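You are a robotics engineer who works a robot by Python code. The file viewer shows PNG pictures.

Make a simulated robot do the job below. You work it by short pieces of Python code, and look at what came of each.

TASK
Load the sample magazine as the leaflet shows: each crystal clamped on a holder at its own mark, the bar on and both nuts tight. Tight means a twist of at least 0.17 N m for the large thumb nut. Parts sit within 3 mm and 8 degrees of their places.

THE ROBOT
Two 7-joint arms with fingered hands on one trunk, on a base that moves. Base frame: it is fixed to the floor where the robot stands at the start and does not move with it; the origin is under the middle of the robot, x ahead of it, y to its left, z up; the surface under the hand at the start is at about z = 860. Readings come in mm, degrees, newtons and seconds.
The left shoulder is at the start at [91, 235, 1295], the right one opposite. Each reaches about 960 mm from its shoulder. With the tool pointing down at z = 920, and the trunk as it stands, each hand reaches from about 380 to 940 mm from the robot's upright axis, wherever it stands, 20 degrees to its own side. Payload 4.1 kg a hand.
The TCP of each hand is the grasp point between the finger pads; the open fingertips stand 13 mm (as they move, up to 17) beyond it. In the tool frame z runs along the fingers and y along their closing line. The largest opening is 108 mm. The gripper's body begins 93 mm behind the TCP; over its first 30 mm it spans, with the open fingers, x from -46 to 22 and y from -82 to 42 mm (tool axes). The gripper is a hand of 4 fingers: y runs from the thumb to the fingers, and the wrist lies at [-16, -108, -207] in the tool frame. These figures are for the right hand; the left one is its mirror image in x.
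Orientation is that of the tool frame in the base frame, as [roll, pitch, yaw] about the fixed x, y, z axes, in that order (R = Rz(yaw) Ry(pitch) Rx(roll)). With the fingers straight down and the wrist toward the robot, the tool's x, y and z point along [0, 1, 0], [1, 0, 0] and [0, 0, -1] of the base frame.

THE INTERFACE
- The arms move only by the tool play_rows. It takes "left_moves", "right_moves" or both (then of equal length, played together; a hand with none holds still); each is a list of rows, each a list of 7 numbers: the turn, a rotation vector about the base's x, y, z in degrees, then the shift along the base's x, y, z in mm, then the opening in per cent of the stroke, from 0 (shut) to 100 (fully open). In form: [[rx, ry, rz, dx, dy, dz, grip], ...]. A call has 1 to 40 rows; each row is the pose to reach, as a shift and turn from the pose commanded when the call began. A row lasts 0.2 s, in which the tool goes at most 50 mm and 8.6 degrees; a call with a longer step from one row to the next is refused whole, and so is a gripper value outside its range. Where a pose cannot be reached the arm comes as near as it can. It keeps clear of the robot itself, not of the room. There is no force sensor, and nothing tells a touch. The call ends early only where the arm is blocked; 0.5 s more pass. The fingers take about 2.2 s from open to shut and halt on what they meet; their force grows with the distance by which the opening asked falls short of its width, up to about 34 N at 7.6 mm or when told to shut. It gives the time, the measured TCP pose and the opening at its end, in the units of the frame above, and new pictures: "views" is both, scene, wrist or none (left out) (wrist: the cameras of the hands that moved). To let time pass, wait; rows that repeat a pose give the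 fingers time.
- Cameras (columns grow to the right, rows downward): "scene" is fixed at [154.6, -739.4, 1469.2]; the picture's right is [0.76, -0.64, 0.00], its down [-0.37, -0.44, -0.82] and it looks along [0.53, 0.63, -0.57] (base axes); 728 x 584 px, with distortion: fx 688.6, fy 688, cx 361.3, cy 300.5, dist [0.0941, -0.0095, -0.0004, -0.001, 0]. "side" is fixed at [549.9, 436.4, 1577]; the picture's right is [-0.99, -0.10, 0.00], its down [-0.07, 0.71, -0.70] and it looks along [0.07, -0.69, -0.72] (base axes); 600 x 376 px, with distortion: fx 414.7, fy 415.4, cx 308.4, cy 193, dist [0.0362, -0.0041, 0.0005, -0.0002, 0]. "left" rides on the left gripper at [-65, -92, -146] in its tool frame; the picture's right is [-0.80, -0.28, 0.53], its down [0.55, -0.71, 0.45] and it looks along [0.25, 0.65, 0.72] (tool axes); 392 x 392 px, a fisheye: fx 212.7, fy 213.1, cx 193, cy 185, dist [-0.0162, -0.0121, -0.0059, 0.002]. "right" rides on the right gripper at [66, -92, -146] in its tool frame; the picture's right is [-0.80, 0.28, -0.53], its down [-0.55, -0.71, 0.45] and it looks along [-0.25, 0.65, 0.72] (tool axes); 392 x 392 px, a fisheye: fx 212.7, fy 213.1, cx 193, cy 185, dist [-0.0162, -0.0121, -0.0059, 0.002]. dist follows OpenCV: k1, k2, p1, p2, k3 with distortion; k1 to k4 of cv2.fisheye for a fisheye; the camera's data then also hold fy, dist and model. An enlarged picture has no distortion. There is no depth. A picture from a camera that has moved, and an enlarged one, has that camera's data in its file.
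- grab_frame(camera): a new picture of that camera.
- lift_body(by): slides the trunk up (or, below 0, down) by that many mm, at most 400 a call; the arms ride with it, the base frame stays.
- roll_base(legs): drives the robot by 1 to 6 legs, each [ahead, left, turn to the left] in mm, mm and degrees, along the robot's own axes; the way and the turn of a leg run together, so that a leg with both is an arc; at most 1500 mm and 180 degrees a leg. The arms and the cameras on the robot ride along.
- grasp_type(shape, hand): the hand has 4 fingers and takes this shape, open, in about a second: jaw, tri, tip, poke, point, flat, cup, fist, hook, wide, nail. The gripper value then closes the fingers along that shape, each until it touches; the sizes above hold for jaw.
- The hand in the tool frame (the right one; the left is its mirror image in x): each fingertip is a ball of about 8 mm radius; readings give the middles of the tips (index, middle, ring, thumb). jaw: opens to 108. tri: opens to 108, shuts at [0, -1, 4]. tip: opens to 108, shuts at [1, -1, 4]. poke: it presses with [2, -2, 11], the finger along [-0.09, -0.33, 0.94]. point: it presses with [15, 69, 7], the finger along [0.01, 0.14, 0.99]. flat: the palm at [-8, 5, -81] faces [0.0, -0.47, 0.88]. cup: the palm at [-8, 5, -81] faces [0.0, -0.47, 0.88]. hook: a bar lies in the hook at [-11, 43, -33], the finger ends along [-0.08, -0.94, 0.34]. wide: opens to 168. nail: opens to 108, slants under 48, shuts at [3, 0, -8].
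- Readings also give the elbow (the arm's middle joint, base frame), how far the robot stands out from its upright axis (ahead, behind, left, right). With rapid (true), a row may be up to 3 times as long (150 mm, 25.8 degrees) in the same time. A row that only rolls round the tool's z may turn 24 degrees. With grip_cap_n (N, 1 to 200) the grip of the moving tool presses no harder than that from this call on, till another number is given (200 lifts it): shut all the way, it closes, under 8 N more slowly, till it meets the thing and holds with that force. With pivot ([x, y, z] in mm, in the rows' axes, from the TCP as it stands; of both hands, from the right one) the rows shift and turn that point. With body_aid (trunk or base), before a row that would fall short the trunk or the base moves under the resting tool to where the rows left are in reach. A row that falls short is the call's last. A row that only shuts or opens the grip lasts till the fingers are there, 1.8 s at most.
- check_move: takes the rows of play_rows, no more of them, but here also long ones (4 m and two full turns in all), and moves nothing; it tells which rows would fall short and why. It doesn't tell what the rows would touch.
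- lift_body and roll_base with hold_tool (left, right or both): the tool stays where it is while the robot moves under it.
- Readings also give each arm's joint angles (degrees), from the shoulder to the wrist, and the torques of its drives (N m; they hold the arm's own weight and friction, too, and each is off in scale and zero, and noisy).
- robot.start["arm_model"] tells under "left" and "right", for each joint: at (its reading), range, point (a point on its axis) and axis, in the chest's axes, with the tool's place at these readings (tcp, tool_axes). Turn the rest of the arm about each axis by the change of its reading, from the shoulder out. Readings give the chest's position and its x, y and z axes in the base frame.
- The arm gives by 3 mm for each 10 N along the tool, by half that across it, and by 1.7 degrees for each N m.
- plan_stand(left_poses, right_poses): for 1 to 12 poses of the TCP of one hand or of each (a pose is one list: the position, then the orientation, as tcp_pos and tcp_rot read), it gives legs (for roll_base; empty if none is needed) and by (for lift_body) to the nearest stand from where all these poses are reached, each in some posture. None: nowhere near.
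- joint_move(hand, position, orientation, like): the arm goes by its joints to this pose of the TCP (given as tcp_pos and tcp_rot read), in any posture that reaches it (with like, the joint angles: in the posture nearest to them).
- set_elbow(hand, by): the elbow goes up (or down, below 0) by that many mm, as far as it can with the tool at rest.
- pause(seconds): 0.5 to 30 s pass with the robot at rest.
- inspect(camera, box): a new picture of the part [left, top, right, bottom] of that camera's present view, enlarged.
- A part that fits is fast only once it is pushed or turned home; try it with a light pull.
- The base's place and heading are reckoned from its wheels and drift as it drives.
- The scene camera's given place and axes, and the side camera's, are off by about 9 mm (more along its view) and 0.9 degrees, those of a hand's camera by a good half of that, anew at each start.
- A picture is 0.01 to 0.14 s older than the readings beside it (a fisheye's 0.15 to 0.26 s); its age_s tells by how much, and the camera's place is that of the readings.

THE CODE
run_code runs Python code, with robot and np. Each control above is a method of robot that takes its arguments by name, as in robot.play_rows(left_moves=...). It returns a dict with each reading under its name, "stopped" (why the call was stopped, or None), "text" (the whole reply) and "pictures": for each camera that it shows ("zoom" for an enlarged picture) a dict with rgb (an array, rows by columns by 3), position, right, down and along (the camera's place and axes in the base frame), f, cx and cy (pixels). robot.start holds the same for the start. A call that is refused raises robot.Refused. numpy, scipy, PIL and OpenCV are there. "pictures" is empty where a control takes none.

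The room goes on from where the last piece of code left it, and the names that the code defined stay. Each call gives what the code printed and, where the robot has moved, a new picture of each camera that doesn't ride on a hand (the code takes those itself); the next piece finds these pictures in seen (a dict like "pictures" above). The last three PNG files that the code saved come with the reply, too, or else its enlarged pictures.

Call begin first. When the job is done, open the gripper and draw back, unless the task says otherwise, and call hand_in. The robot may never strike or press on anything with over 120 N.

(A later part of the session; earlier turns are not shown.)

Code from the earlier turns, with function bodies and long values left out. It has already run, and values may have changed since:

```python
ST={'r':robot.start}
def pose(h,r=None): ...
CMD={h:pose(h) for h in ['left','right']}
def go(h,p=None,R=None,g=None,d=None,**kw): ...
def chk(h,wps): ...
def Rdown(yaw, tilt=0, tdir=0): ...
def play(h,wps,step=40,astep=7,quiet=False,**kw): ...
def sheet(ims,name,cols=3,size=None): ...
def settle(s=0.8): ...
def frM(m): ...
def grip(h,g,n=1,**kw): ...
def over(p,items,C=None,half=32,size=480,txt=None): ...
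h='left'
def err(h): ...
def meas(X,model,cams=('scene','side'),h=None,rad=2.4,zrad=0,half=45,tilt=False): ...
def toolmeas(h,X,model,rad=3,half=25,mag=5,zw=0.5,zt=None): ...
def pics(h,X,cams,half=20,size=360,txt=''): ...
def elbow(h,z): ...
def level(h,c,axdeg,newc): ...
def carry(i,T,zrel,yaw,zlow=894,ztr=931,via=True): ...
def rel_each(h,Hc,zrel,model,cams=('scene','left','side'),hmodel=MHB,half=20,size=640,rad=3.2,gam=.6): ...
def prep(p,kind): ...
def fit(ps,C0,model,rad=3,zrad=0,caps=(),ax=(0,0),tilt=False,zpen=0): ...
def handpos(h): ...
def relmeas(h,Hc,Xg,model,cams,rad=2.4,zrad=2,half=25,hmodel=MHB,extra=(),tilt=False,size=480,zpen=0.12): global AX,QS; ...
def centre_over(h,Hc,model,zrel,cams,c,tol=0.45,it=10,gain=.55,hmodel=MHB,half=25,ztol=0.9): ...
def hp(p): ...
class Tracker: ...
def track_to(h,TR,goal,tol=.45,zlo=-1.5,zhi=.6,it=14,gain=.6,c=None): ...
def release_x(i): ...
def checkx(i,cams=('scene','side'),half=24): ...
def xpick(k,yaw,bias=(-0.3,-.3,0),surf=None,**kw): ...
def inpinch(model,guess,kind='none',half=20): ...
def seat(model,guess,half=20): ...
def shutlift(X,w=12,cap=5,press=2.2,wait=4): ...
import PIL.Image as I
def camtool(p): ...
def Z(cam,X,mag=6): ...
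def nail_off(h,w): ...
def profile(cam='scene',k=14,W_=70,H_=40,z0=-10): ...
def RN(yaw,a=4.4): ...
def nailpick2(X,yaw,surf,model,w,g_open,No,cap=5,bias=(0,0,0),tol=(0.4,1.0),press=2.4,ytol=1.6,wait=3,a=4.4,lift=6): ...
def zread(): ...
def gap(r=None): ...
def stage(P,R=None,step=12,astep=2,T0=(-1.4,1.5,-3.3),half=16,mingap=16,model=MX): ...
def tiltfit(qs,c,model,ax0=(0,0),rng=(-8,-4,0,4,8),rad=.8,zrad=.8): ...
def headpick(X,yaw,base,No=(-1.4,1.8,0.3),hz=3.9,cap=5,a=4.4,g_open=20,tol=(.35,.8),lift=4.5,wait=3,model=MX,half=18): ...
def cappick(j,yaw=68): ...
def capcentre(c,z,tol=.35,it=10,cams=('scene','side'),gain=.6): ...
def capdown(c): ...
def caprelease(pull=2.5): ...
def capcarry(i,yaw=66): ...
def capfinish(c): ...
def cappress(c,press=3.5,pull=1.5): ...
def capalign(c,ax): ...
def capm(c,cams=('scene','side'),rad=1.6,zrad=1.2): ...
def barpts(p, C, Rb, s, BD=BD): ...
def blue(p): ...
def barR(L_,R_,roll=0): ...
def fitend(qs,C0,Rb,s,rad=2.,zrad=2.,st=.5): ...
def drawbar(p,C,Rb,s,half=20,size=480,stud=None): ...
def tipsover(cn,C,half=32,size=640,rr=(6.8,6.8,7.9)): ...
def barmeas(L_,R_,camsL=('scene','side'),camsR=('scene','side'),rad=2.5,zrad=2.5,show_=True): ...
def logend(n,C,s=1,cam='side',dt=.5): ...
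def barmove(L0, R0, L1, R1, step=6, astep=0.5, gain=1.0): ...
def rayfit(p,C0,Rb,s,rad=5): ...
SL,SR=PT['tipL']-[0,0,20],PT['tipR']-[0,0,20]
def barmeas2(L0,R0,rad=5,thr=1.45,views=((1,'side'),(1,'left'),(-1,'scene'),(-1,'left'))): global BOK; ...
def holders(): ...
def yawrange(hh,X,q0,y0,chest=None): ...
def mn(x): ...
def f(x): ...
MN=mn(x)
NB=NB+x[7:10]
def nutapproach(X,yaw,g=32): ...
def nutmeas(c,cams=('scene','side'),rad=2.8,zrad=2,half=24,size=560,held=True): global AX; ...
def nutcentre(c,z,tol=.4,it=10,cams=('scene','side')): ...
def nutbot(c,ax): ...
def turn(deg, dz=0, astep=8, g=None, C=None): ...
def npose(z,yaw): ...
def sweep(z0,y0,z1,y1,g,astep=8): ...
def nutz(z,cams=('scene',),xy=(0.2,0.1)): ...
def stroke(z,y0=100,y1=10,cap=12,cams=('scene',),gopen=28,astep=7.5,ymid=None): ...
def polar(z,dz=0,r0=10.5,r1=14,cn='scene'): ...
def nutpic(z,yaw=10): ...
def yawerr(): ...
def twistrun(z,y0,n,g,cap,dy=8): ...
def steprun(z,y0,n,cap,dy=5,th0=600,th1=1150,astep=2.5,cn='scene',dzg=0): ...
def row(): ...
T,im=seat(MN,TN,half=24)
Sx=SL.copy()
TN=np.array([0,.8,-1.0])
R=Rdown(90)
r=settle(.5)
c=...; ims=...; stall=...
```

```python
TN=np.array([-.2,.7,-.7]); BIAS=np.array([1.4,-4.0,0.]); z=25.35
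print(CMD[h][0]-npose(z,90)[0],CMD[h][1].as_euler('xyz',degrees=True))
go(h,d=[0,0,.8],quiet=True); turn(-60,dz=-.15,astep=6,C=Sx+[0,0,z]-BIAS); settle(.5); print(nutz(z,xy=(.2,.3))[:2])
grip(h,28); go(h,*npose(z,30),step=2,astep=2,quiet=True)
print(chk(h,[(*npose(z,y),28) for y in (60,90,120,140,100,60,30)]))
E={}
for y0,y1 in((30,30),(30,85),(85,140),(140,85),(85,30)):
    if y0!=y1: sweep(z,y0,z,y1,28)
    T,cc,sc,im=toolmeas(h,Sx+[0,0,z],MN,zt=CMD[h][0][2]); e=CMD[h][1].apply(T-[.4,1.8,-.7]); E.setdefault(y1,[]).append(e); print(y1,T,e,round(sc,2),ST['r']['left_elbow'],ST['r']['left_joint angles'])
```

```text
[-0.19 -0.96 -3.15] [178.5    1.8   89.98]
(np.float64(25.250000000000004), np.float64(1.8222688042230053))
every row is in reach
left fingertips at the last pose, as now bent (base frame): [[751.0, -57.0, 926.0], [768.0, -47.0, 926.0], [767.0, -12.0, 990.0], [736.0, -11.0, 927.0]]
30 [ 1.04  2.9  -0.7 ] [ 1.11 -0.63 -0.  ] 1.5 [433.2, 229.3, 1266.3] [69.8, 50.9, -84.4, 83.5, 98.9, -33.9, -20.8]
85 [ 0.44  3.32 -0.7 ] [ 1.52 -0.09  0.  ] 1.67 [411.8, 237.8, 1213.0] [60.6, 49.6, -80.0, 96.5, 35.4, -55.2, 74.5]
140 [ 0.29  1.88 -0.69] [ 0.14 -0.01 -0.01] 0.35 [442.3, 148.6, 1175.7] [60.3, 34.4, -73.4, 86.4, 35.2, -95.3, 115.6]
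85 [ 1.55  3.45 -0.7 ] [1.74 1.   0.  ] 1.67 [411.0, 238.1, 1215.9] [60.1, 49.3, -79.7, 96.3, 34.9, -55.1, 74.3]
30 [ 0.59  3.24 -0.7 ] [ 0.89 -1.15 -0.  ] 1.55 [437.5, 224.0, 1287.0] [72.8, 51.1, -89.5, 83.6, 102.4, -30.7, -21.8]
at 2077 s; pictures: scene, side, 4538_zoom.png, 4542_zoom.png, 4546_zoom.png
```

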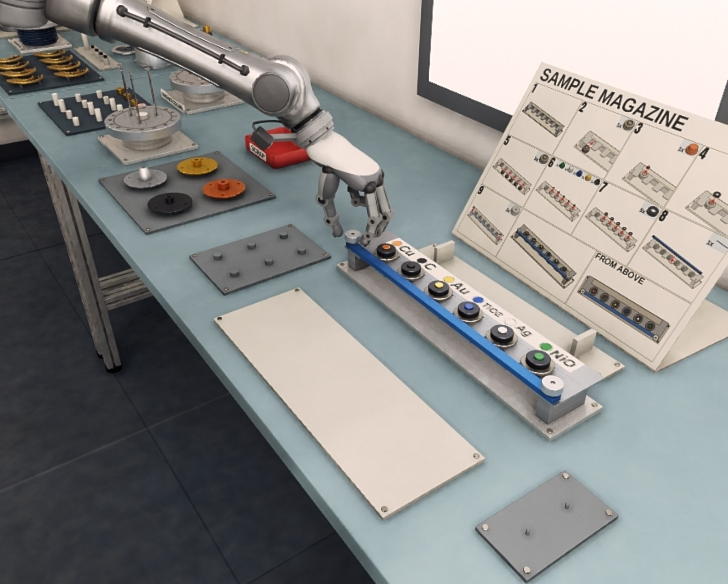

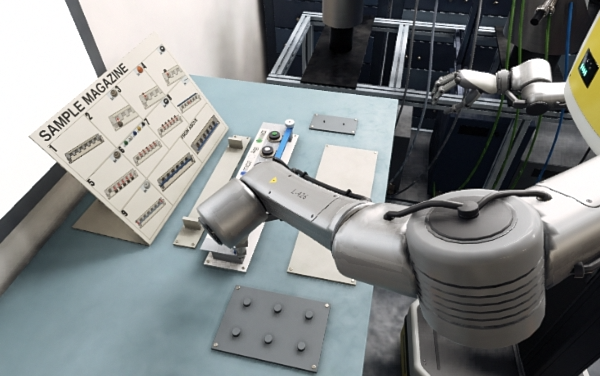

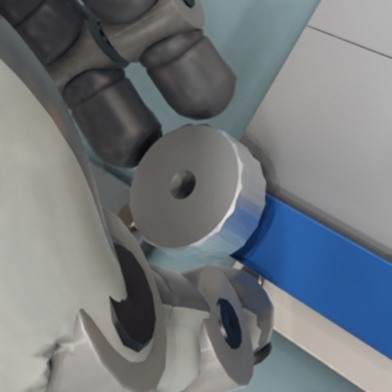

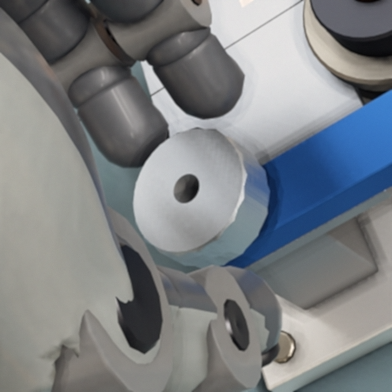

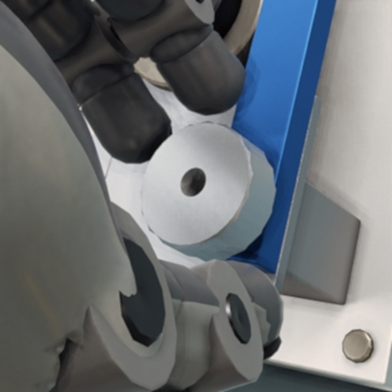

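```python
BIAS=np.array([.3,-3.9,0.]); z=nutz(25.25)[0]; print(z)
for k in range(19):
    z1,sc,ps=stroke(z,130,35,ymid=(85,1190))
    if sc<1.2 or abs(z1-z)>.6: print('odd'); break
    d=z1-z; z=z1
    if d>-.1: break
print(ST['r'][h+'_fingertips'])
sheet([over(ps[0],[(Sx+[.2,.1,z],MN)],C=Sx+[0,0,16],half=26)],'a.png',cols=1)
```

```text
25.330000000000002
elbow [404.0, 235.8, 1191.0] [56.3, 47.7, -73.1, 95.8, 34.4, -58.3, 69.5] None
z 25.15 dz -0.18 sc 1.85 open 18.1/16.5 rot err [-0.16 -0.11  0.1 ] err [-1.22 -2.56  0.33] t7 [-1.45, 0.88, 0.05] elb 1260.9
z 24.97 dz -0.18 sc 1.82 open 18.0/16.3 rot err [-0.08 -0.06  0.1 ] err [-0.72 -2.76 -1.39] t7 [-1.28, 0.66, 0.03] elb 1272.2
z 24.81 dz -0.16 sc 1.87 open 16.9/16.8 rot err [-0.25 -0.17  0.  ] err [-0.72 -2.46 -0.41] t7 [-1.41, 1.01, 0.0] elb 1285.8
elbow [406.4, 235.8, 1190.5] [56.6, 48.1, -73.4, 96.1, 34.8, -58.4, 69.8] None
z 24.61 dz -0.20 sc 1.88 open 18.2/16.9 rot err [-0.25 -0.17  0.3 ] err [-0.62 -3.26 -0.55] t7 [-1.82, 1.01, -0.01] elb 1253.2
z 24.39 dz -0.22 sc 1.87 open 15.9/16.8 rot err [-0.05 -0.28  0.4 ] err [-2.12 -4.26 -0.15] t7 [-1.49, 1.09, 0.01] elb 1268.2
z 24.17 dz -0.22 sc 1.86 open 19.0/16.8 rot err [-0.14  0.02 -0.1 ] err [-1.12 -2.76 -0.83] t7 [-1.35, 0.82, 0.03] elb 1277.5
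elbow [406.1, 235.3, 1197.5] [57.7, 48.3, -75.6, 95.7, 34.8, -56.8, 71.1] None
z 23.99 dz -0.18 sc 1.87 open 17.4/18.1 rot err [-0.11 -0.2   0.1 ] err [-1.82 -2.86 -0.11] t7 [-1.4, 0.77, 0.05] elb 1268.0
z 23.79 dz -0.20 sc 1.88 open 15.3/15.4 rot err [-0.2   0.11  0.  ] err [-1.92 -2.36  0.07] t7 [-1.63, 1.49, -0.02] elb 1277.7
elbow [403.3, 232.8, 1187.4] [55.4, 47.3, -72.2, 95.4, 34.1, -58.4, 68.9] None
z 23.59 dz -0.20 sc 1.86 open 17.1/16.8 rot err [-0.25  0.19  0.  ] err [-1.12 -1.06  0.07] t7 [-1.51, 1.34, 0.05] elb 1250.7
z 23.37 dz -0.22 sc 1.90 open 19.6/17.0 rot err [-0.22 -0.03  0.  ] err [ 0.78 -3.06  0.07] t7 [-1.43, 0.66, -0.05] elb 1267.2
z 23.15 dz -0.22 sc 1.89 open 18.3/17.4 rot err [-0.14  0.02  0.1 ] err [-0.42 -1.46  0.59] t7 [-1.51, 0.87, -0.04] elb 1280.8
elbow [406.5, 232.1, 1186.7] [55.8, 47.4, -72.7, 95.3, 34.1, -58.1, 69.2] None
z 22.95 dz -0.20 sc 1.89 open 17.5/18.0 rot err [ 0.06 -0.08  0.1 ] err [-0.32 -2.16 -0.09] t7 [-1.49, 1.12, 0.03] elb 1252.3
z 22.75 dz -0.20 sc 1.89 open 20.5/19.5 rot err [-0.  -0.   0.3] err [ 0.48 -2.86 -0.29] t7 [-1.08, 0.64, 0.16] elb 1267.9
z 22.57 dz -0.18 sc 1.87 open 16.4/15.6 rot err [-0.11 -0.2   0.2 ] err [-0.32 -2.46  0.21] t7 [-1.42, 1.06, 0.07] elb 1285.4
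elbow [410.5, 233.6, 1199.3] [58.1, 48.5, -76.5, 95.9, 34.5, -56.6, 72.0] None
z 22.37 dz -0.20 sc 1.88 open 17.3/17.8 rot err [-0.21 -0.39  0.2 ] err [-1.32 -2.76  0.69] t7 [-1.53, 1.08, 0.03] elb 1270.7
z 22.23 dz -0.14 sc 1.85 open 13.1/15.0 rot err [-0.12  0.16  0.3 ] err [-1.32 -1.16 -0.11] t7 [-1.29, 0.62, -0.01] elb 1285.9
elbow [409.1, 232.9, 1202.4] [58.4, 48.5, -77.2, 95.7, 34.1, -56.3, 72.7] None
z 22.17 dz -0.06 sc 1.88 open 18.6/16.4 rot err [-0.41 -0.29  0.4 ] err [ 0.28 -2.46 -1.47] t7 [-0.63, 1.22, 0.22] elb 1274.4
[[-9.8, 16.3, 4.3], [9.3, 13.6, 3.1], [27.2, -4.2, -71.1], [-0.3, -17.4, 3.4]]
at 2255 s; pictures: scene, side, a.png
```

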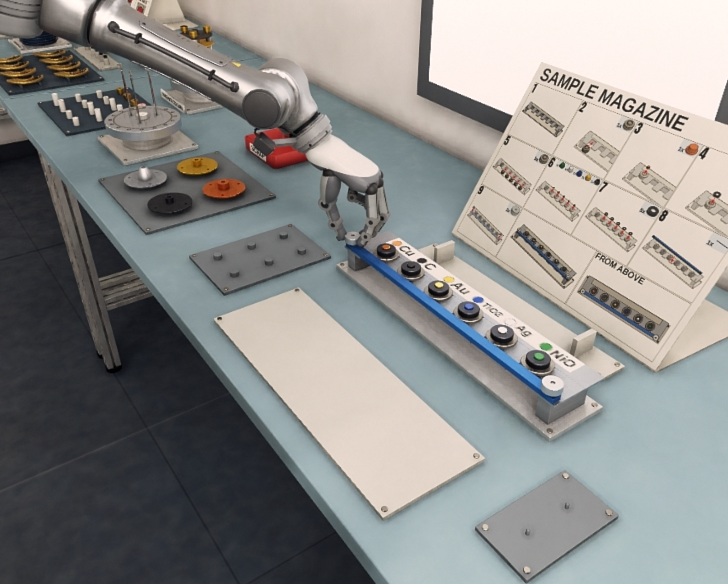

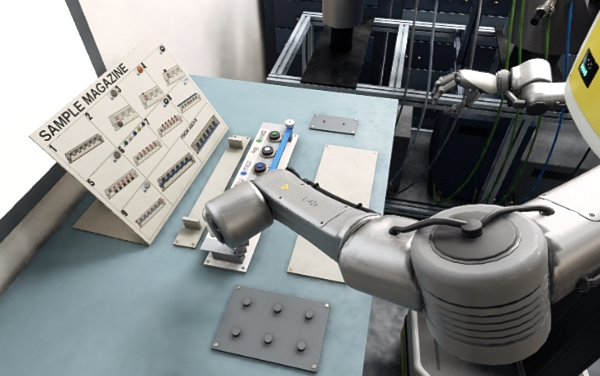

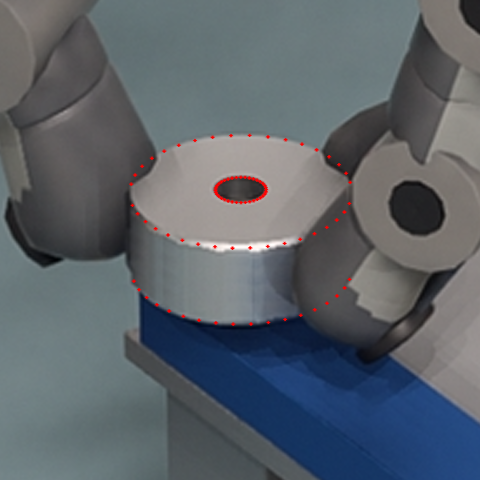

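```python
import inspect as _ins
print(Sx,SL,SR,BIAS,TN,z,h)
print(pose(h))
print(CMD)
```

```text
[749.06 -34.93 905.25] [749.06 -34.93 905.25] [ 703.41 -435.13  905.25] [ 0.3 -3.9  0. ] [-0.2  0.7 -0.7] 22.170000000000066 left
(array([748.8, -32.8, 924.9]), Rotation.from_matrix(array([[ 0.82,  0.58,  0.01],
                            [ 0.58, -0.82, -0.01],
                            [ 0.  ,  0.01, -1.  ]])))
{'left': (array([748.52, -30.34, 926.37]), Rotation.from_matrix(array([[ 0.82,  0.57,  0.  ],
                            [ 0.57, -0.82, -0.  ],
                            [ 0.  ,  0.  , -1.  ]]))), 'right': (array([ 289. , -601.6,  889.2]), Rotation.from_matrix(array([[ 0.16,  0.81,  0.57],
                            [ 0.99, -0.16, -0.05],
                            [ 0.05,  0.57, -0.82]])))}
at 2255 s; pictures: none, as the robot has not moved
```

```python
grip(h,28); sweep(z,35,z,85,28); elbow(h,1190)
im=steprun(z,100,5,24,dy=7.5,astep=7.5,dzg=-1.6,th0=680,th1=1230)
I.fromarray(im).save('a.png')
```

```text
-0.01 14.3
    0.57 0.65 13.9 [-10.7  14.8   3.7   9.5  14.1   3.8  -0.1 -17.1   2.9] [-0.95 -1.34 -0.62] [-1.75, 0.67, 0.01] [-1.68, 0.62, 0.03]
    0.35 0.32 13.8 [ -9.8  14.7   5.2   9.9  12.6   3.6  -0.1 -17.1   2.9] [ 0.02 -1.54 -0.62] [-1.51, 1.13, 0.14] [-1.44, 1.19, 0.21]
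    0.46 0.47 13.8 [ -7.8  17.9   5.2   9.9  12.6   3.6   0.7 -16.4   2.9] [ 0.08 -1.32 -0.42] [-1.41, 1.49, 0.24] [-1.43, 1.3, 0.17]
    0.46 0.48 13.5 [-11.   14.7   5.4   9.8  12.2   2.5   0.7 -16.4   2.9] [-0.77  0.3  -0.32] [-1.46, 1.95, 0.24] [-1.44, 1.9, 0.19]
    0.69 0.62 14.0 [ -9.2  15.5   4.7   9.8  12.2   2.5   0.7 -16.4   2.9] [-0.43 -0.18 -0.52] [-1.27, 1.94, 0.19] [-1.2, 1.85, 0.16]
at 2270 s; pictures: scene, side, a.png
```

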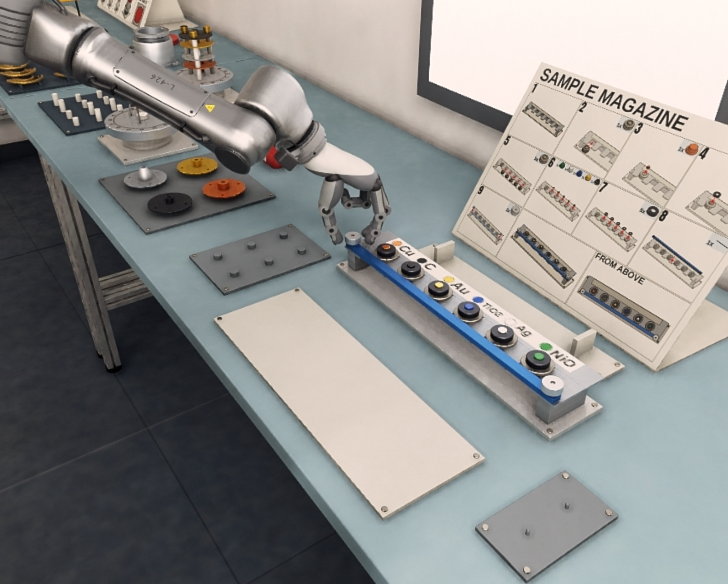

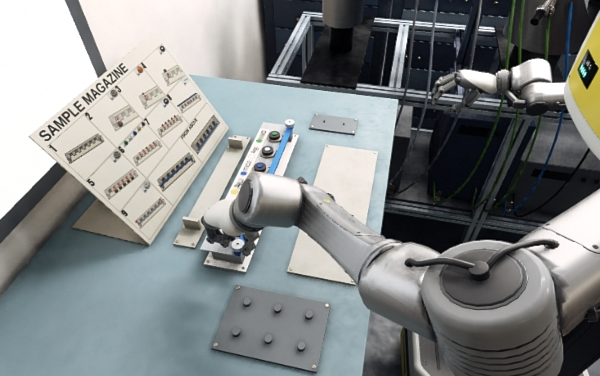

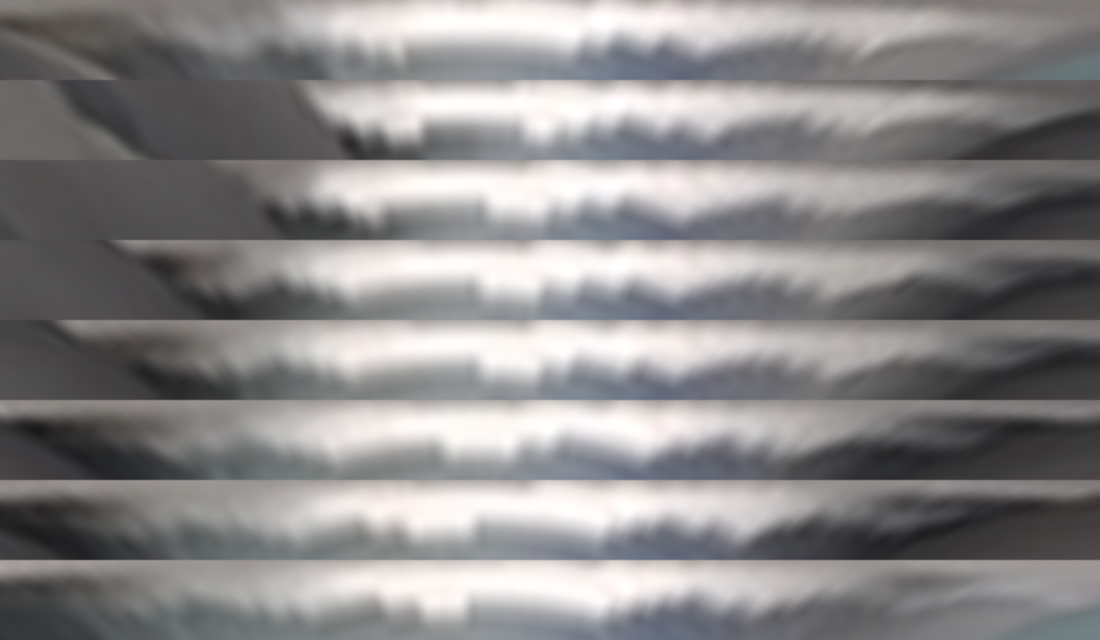

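```python
im=steprun(z,100,5,30,dy=7.5,astep=7.5,dzg=-1.6,th0=680,th1=1230)
I.fromarray(im).save('a.png'); print(ST['r'][h+'_elbow'])
```

```text
0.0 15.8
    0.39 0.59 15.9 [ -8.5  15.1   4.2   9.3  13.5   2.4   0.  -16.9   2.1] [-0.35 -1.34  0.88] [-2.24, 1.23, 0.23] [-2.44, 1.34, 0.24]
    0.55 0.53 15.3 [ -8.2  16.2   4.3   9.3  13.5   2.4  -0.3 -16.7   3. ] [-0.38 -1.74  1.08] [-2.03, 1.47, 0.13] [-2.05, 1.34, 0.15]
    0.59 0.6 15.4 [ -8.2  16.2   4.3  11.   13.    2.4  -0.4 -15.4   1.7] [-0.92 -2.52 -0.52] [-1.8, 1.09, 0.0] [-1.87, 1.01, 0.01]
    0.26 0.33 15.1 [ -9.8  15.9   4.6  11.   13.    2.4  -0.4 -15.4   1.7] [-0.77 -2.3  -0.62] [-1.74, 1.14, -0.06] [-1.9, 1.11, 0.0]
    0.67 0.69 15.5 [ -9.8  15.9   4.6  10.1  12.6   3.2   0.2 -17.3   1.4] [-0.83 -1.38 -0.42] [-1.78, 1.31, -0.1] [-1.76, 1.28, 0.04]
[414.5, 245.7, 1241.4]
at 2283 s; pictures: scene, side, a.png
```

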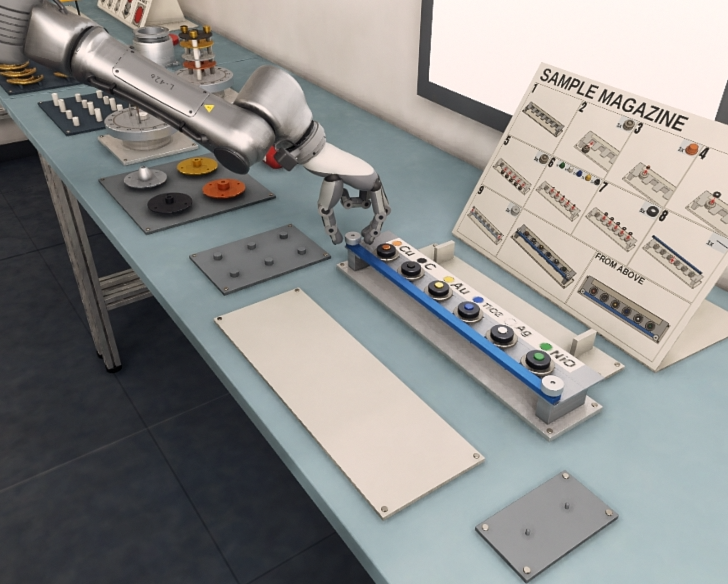

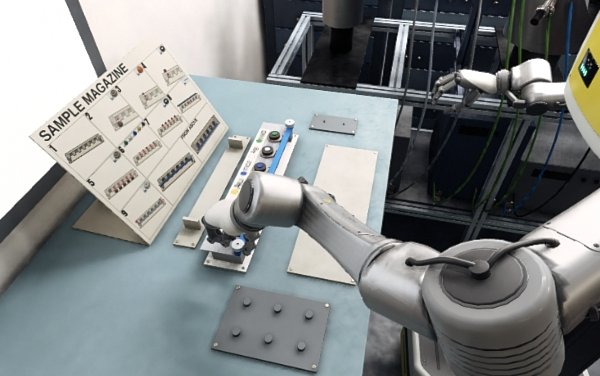

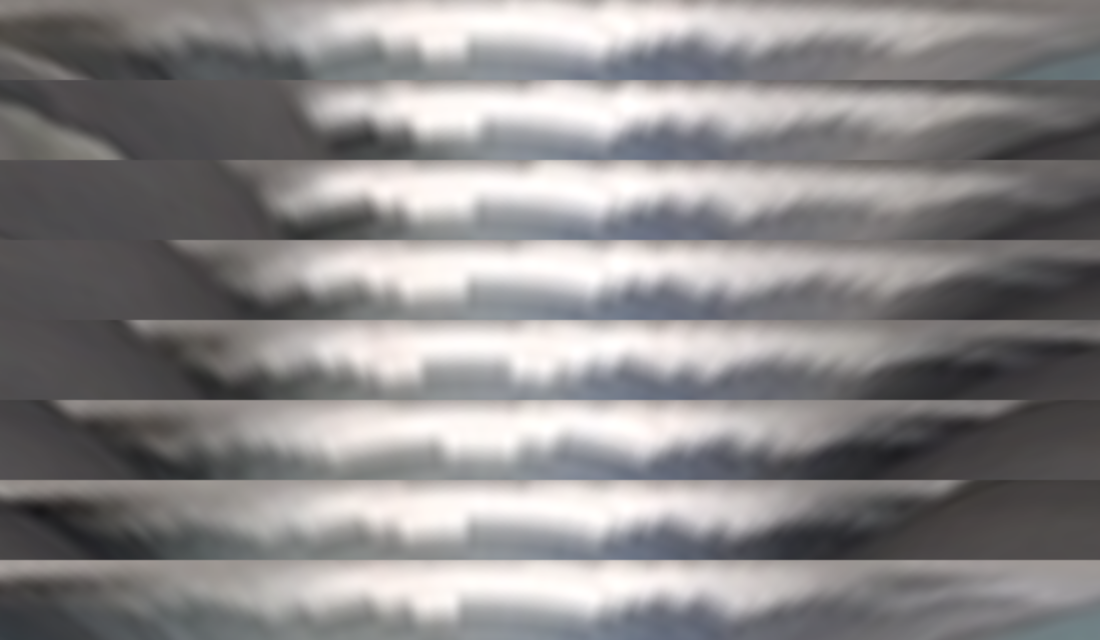

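```python
im=steprun(z,100,5,200,dy=7.5,astep=7.5,dzg=-1.6,th0=680,th1=1230)
I.fromarray(im).save('a.png'); print(ST['r'][h+'_elbow'])
```

```text
0.26 13.7
    0.43 0.56 14.7 [-10.   15.6   3.8  13.5  10.9   2.5  -0.1 -15.5   2.3] [-2.55 -1.74  0.08] [-2.74, 0.37, 0.04] [-2.76, 0.29, 0.02]
    0.7 0.5 13.8 [ -9.3  17.6   4.5  10.2   9.9   2.4  -0.1 -15.5   2.3] [-1.08  3.46 -0.92] [-2.59, 1.06, 0.19] [-2.18, 1.69, 0.31]
    0.47 0.57 13.2 [-11.   16.4   4.   10.2   7.8   0.6  -0.1 -15.5   2.3] [ 0.98  5.18 -0.32] [-2.14, 2.46, 0.35] [-2.24, 2.55, 0.4]
    0.78 0.68 12.9 [-14.   16.8   4.1  11.3   6.8   1.2  -0.1 -13.9   1.8] [-1.27  3.1  -0.62] [-1.87, 2.58, 0.32] [-2.24, 2.72, 0.32]
    0.39 0.27 13.0 [-13.   17.5   4.   10.9   5.4   0.    0.3 -12.7   1.6] [-0.03  4.32 -2.12] [-1.68, 2.79, 0.55] [-1.62, 2.75, 0.49]
[412.9, 245.0, 1243.2]
at 2296 s; pictures: scene, side, a.png
```

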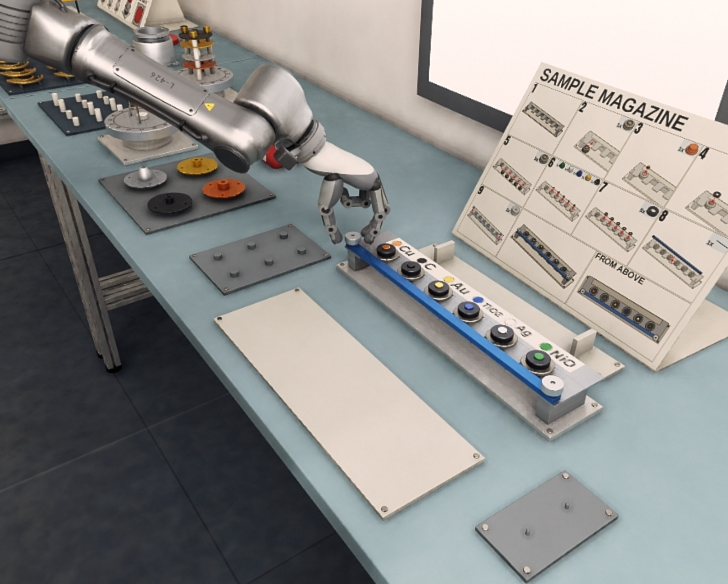

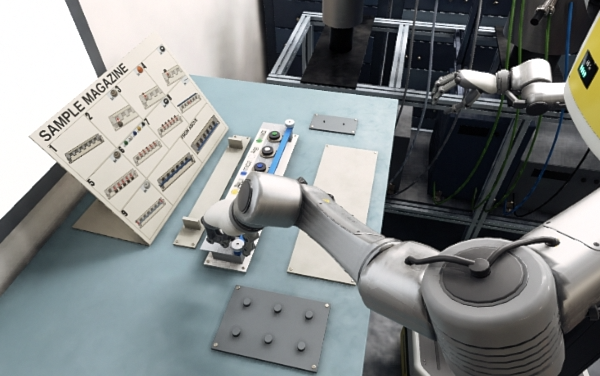

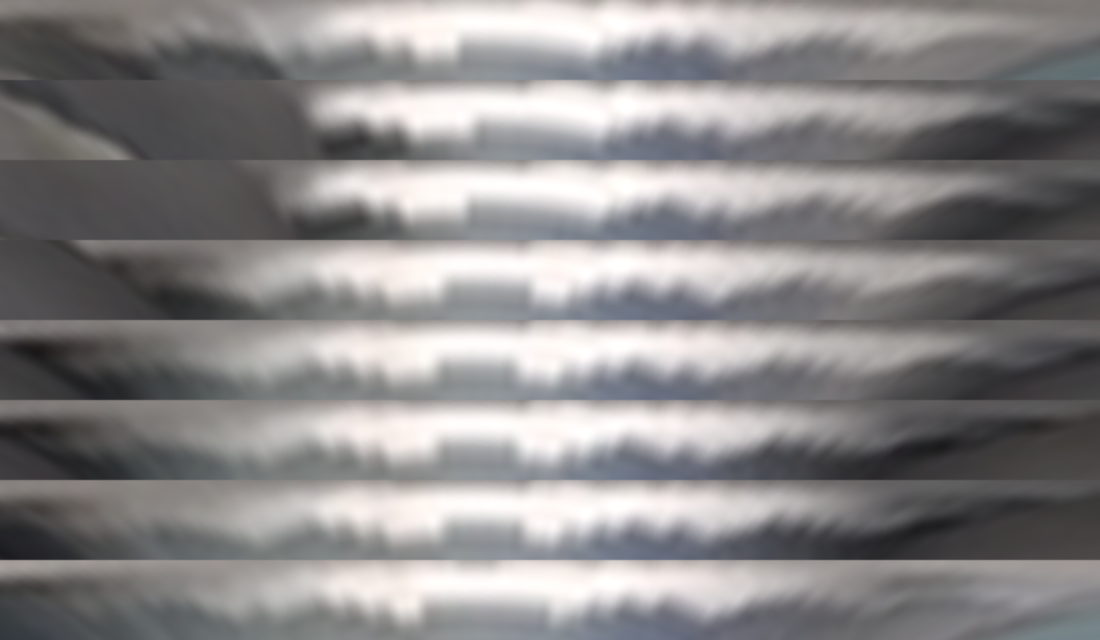

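```python
im=steprun(z,100,5,30,dy=7.5,astep=7.5,dzg=-1.6,th0=680,th1=1230)
I.fromarray(im).save('a.png'); print(ST['r'][h+'_elbow'])
```

```text
-0.02 14.4
    0.37 0.4 13.1 [-10.9  12.5   3.8  10.7  13.4   2.9   0.3 -16.9   2.8] [-0.35 -1.24 -0.52] [-2.02, -0.18, 0.01] [-2.25, -0.22, -0.05]
    0.16 0.16 13.1 [-10.3  14.2   4.    8.9  14.8   4.    0.4 -16.9   2.1] [ 0.02 -3.24 -1.22] [-2.43, -0.58, -0.05] [-2.11, -0.26, -0.15]
    0.71 0.61 13.6 [ -9.1  12.8   3.7  11.5  13.8   3.7   0.4 -16.9   2.1] [-0.92 -3.12  0.38] [-2.44, 0.04, -0.2] [-2.32, -0.02, -0.22]
    0.42 0.25 12.9 [ -9.7  15.    5.2  10.1  12.9   2.1   0.4 -16.9   2.1] [ 0.13 -1.   -0.22] [-1.98, 0.9, 0.15] [-1.83, 0.47, 0.11]
    0.11 0.23 14.0 [ -5.1  16.7   4.7  10.4   9.4   3.6   0.4 -16.9   2.1] [ 0.67  0.02 -0.52] [-1.29, 1.66, 0.14] [-1.4, 1.56, 0.13]
[413.7, 243.2, 1240.0]
at 2309 s; pictures: scene, side, a.png
```

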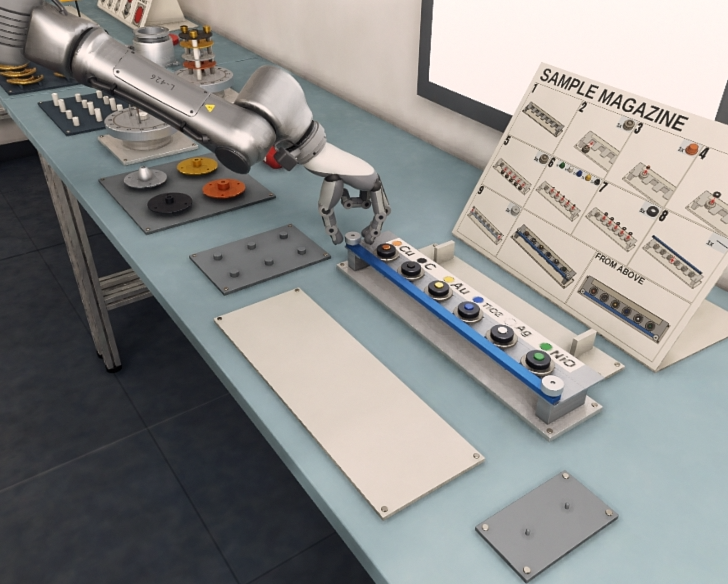

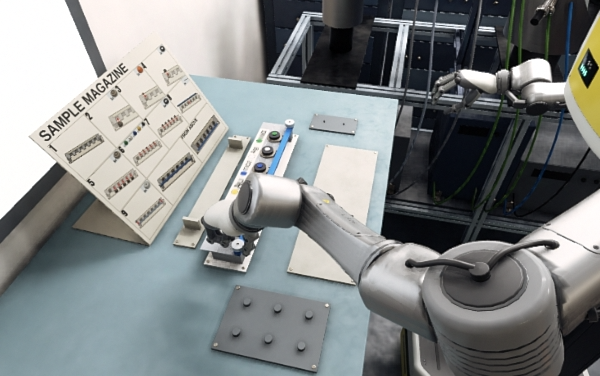

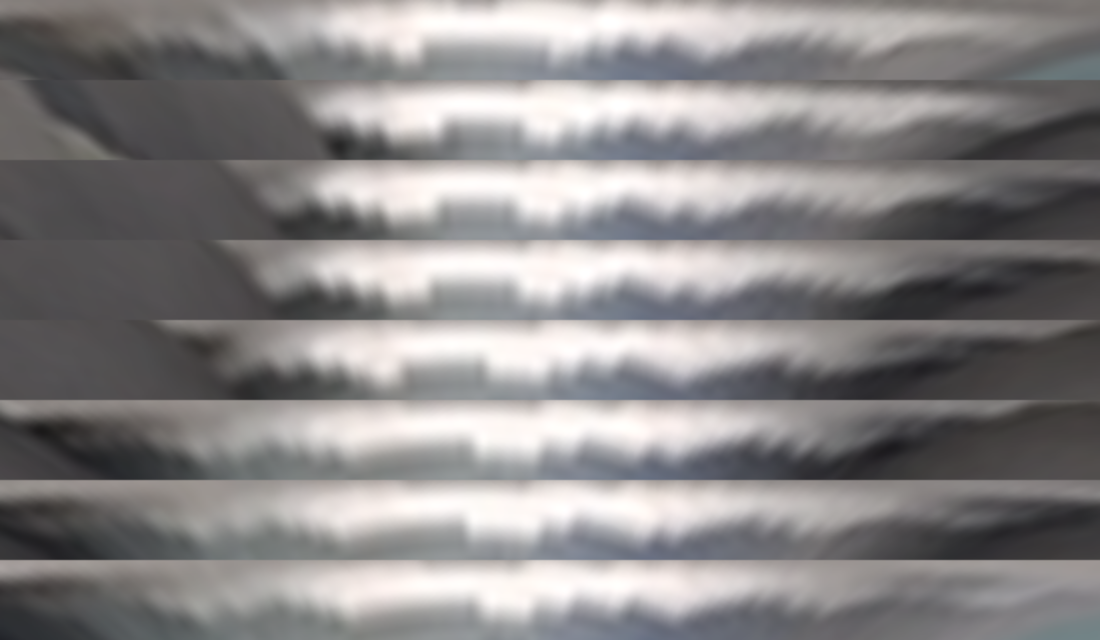

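```python
im=steprun(z,100,5,30,dy=7.5,astep=7.5,dzg=-1.6,th0=680,th1=1230)
I.fromarray(im).save('a.png'); print(ST['r'][h+'_elbow'])
im=steprun(z,100,4,200,dy=7.5,astep=7.5,dzg=-1.6,th0=680,th1=1230)
I.fromarray(im).save('b.png'); print(ST['r'][h+'_elbow'])
```

```text
-0.13 14.7
    0.56 0.56 14.4 [ -7.8  14.1   4.5   8.9  14.4   2.3   0.3 -18.7   2.8] [ 0.75 -2.14  0.18] [-1.77, 0.31, 0.03] [-1.74, 0.33, 0.0]
    0.4 0.49 15.3 [-10.7  13.7   4.5  10.4  14.2   3.7   0.4 -17.4   2.2] [-0.48 -3.14 -0.32] [-1.91, 0.18, -0.04] [-2.15, 0.23, -0.09]
    0.54 0.7 14.5 [-11.1  13.1   4.5   9.1  14.1   3.9  -0.5 -15.6   2.3] [-0.02 -3.22 -1.12] [-2.34, -0.01, -0.14] [-2.25, 0.15, -0.16]
    0.71 0.64 15.1 [ -9.6  12.6   3.7   9.1  14.1   3.9   0.2 -16.6   1.7] [ 0.13 -3.8  -1.02] [-2.16, 0.33, -0.25] [-2.21, 0.14, -0.23]
    0.57 0.38 13.8 [-14.4  11.6   2.9   9.3  13.1   3.4   0.2 -16.6   1.7] [-0.03 -1.28 -1.22] [-2.28, 0.16, -0.36] [-1.48, 0.89, 0.02]
[414.2, 245.8, 1239.8]
0.18 13.7
    0.23 0.43 9.5 [-16.8   9.9   2.4   5.3  10.9   3.6   0.1 -18.3   2. ] [ 0.55  3.16 -1.12] [-1.33, 2.2, 0.34] [-1.46, 2.29, 0.38]
    0.54 0.61 10.3 [ -9.9  15.8   5.6  11.3   2.    0.5  -0.4 -16.2   2. ] [ 0.02  3.56 -1.22] [-1.44, 2.58, 0.31] [-1.66, 2.93, 0.43]
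    0.74 0.65 9.2 [ -8.7  15.5   4.9  10.4   2.1  -0.2   0.4 -14.7   1.9] [ 0.98  2.88 -0.32] [-1.21, 3.53, 0.61] [-1.28, 3.61, 0.67]
    0.77 0.86 9.2 [ -7.9  17.4   5.1  10.4   2.1  -0.2   0.4 -15.9   0.4] [ 1.63  4.8  -1.52] [-0.81, 3.47, 0.52] [-0.72, 3.57, 0.53]
[410.5, 246.1, 1225.8]
at 2334 s; pictures: scene, side, a.png, b.png
```

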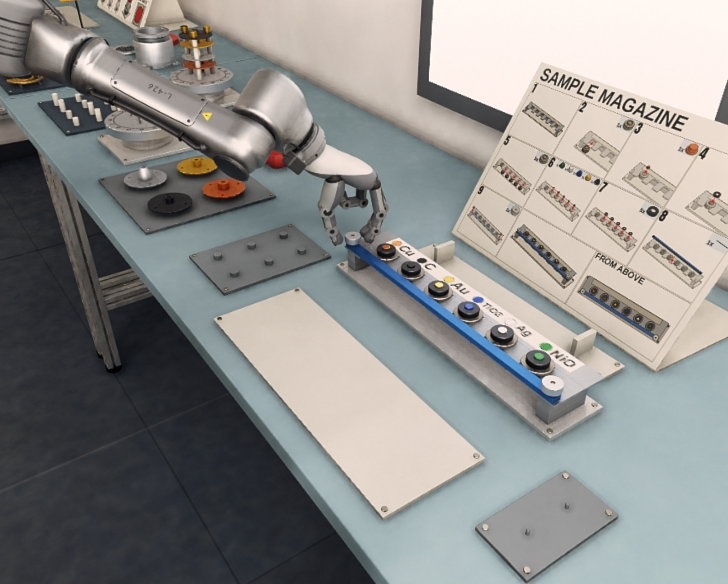

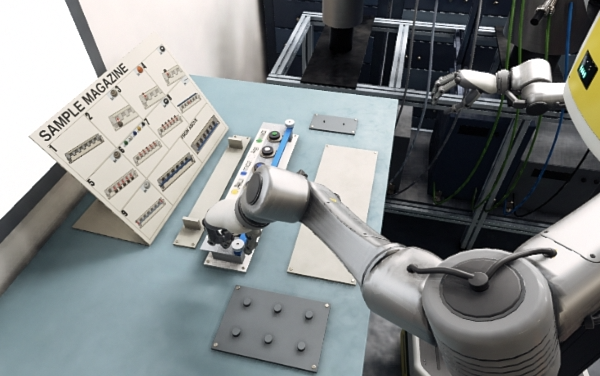

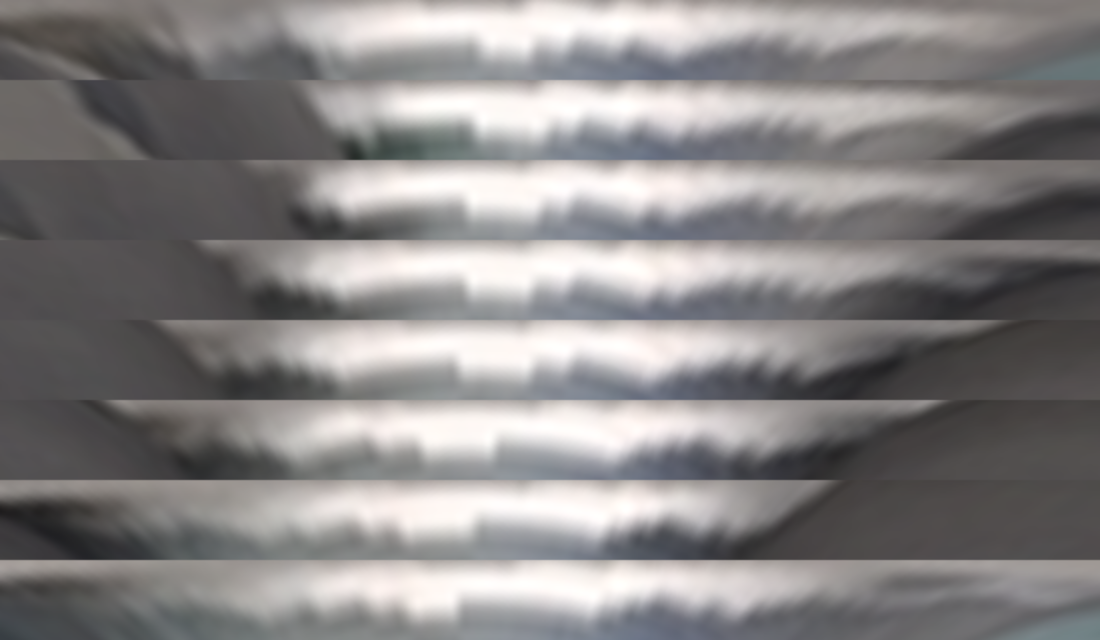

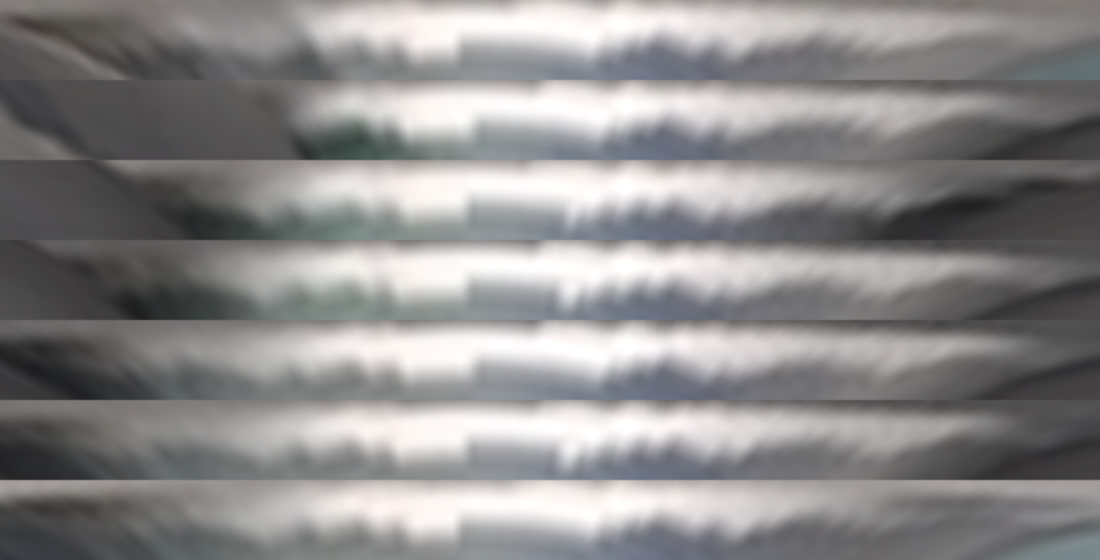

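```python
im=steprun(z,100,5,30,dy=7.5,astep=7.5,dzg=-1.6,th0=680,th1=1230)
I.fromarray(im).save('a.png'); print(ST['r'][h+'_elbow'])
im=steprun(z,100,5,30,dy=7.5,astep=7.5,dzg=-1.6,th0=680,th1=1230)
I.fromarray(im).save('b.png'); print(ST['r'][h+'_elbow'])
```

```text
0.06 13.1
    0.46 0.68 13.3 [ -9.9  14.3   3.    7.8  10.1   2.6  -0.1 -18.3   2.6] [ 0.25  1.96 -0.72] [-1.58, 2.03, 0.37] [-1.68, 2.03, 0.4]
    0.49 0.51 13.0 [-12.2  14.9   3.8  10.6   7.5   2.1  -0.8 -16.7   2. ] [-0.08  1.86 -0.82] [-1.55, 1.84, 0.29] [-1.6, 2.05, 0.28]
    0.67 0.38 12.2 [ -5.8  17.1   4.4  10.    2.6  -0.7  -0.5 -14.8   1.8] [ 0.38  4.08 -0.92] [-0.88, 2.35, 0.48] [-1.43, 2.72, 0.55]
    0.82 1.19 5.4 [-15.   14.5   4.7  11.3  -4.5  -2.9  -1.1 -10.4   1.3] [ 6.13 12.6  -1.62] [0.31, 4.94, 1.05] [0.47, 5.34, 1.0]
    1.16 0.91 3.2 [-2.2  5.7  2.8 11.2 -8.6 -3.7 -3.4 -0.5 -1. ] [ 6.27 16.32 -2.32] [0.78, 6.89, 1.43] [1.18, 7.18, 1.48]
[412.8, 246.5, 1236.4]
0.06 13.2
    0.49 0.31 12.1 [ -8.6  16.1   4.7   9.7   9.8   2.9  -0.1 -16.7   3.7] [-0.35  1.06  0.58] [-1.91, 1.47, 0.25] [-1.77, 1.39, 0.34]
    0.46 0.46 12.2 [ -8.6  16.1   4.7   9.4  10.5   2.7  -0.1 -16.7   3.7] [ 0.12  1.76 -0.32] [-1.84, 1.67, 0.26] [-1.81, 1.65, 0.22]
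    0.31 0.22 9.4 [-14.2  17.4   5.5  10.    4.4   0.6   0.4 -13.6   1.8] [-1.02  5.38 -0.62] [-1.27, 2.3, 0.48] [-1.53, 2.8, 0.63]
    0.88 0.92 9.2 [-6.3 16.1  4.8  9.8 -0.7 -3.  -1.5 -9.   0.9] [ 3.63 12.7  -2.22] [-0.31, 5.48, 1.11] [-0.2, 5.69, 1.09]
    1.0 0.28 2.5 [-15.1   9.    4.1  11.1  -8.1  -5.4  -6.3  15.7  -9.1] [5.47 0.22 0.68] [1.51, 6.41, 1.37] [0.66, 1.88, 0.43]
[416.1, 245.0, 1244.6]
at 2358 s; pictures: scene, side, a.png, b.png
```

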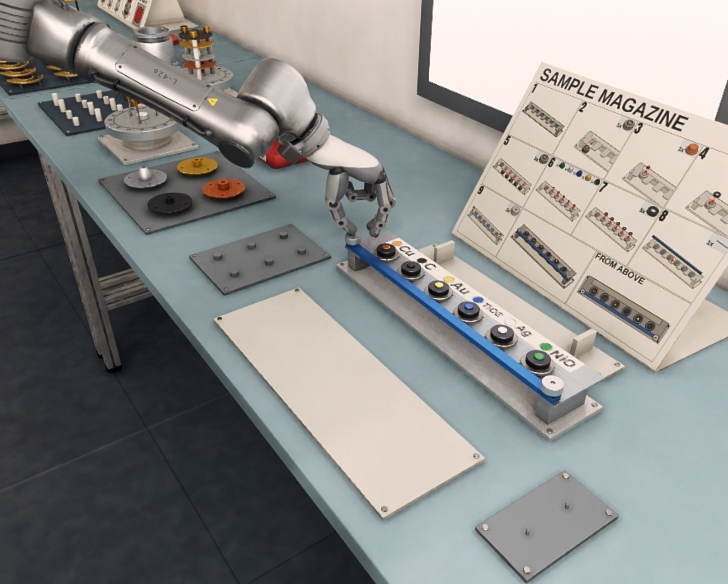

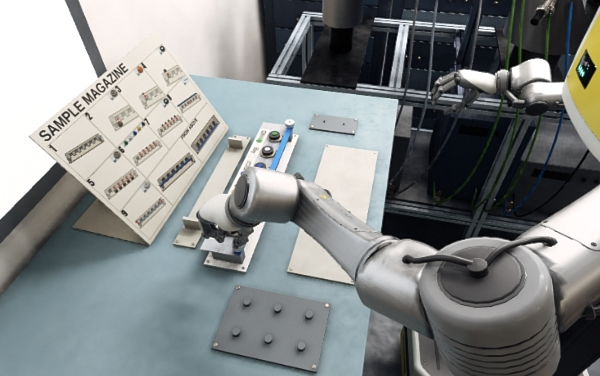

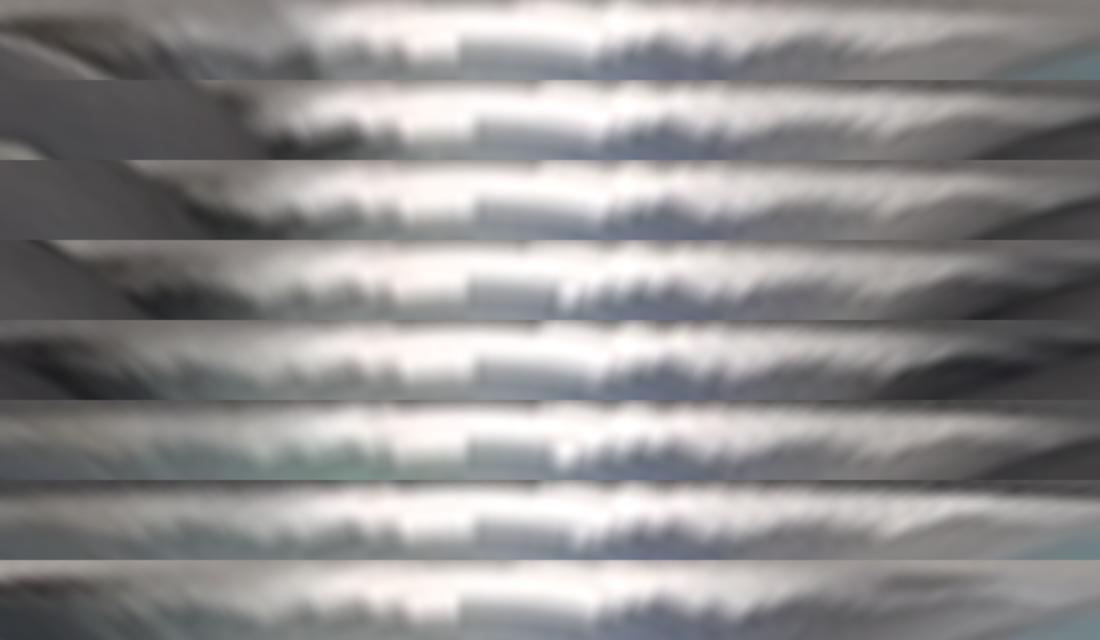

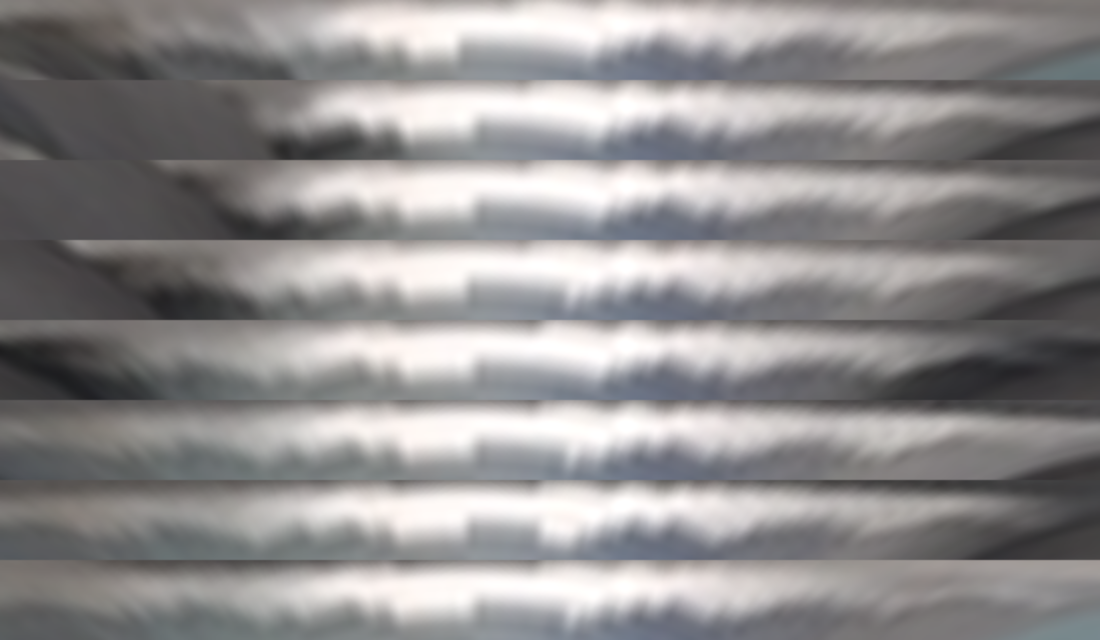

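```python
r=ST['r']; print(r[h+'_fingertips'],r[h+'_opening'],err(h),r['left_joint torques'])
p1=Z('scene',SL+[0,0,25],50) if False else None
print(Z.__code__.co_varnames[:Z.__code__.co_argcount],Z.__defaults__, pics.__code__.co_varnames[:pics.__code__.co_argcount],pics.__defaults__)
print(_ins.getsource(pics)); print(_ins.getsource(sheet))
```

```text
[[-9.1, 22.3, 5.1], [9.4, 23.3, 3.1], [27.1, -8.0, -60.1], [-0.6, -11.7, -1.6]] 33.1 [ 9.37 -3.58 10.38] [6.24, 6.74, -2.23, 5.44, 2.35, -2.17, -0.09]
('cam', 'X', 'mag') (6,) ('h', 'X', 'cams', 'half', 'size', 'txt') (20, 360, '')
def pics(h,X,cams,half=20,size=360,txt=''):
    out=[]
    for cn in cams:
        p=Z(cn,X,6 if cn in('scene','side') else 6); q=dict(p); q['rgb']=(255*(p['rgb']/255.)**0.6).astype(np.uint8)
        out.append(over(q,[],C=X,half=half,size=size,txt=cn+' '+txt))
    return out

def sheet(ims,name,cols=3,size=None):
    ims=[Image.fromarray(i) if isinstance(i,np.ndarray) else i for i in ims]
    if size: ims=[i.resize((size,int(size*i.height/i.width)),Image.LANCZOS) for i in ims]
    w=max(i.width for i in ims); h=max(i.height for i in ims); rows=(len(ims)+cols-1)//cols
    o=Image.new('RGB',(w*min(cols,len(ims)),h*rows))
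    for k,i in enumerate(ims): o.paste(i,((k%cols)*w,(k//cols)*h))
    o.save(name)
at 2358 s; pictures: none, as the robot has not moved
```

```python
sheet(pics(h,SL+[0,0,28],('scene','side','left'),half=45,size=480),'a.png')
```

```text
at 2358 s; pictures: a.png
```

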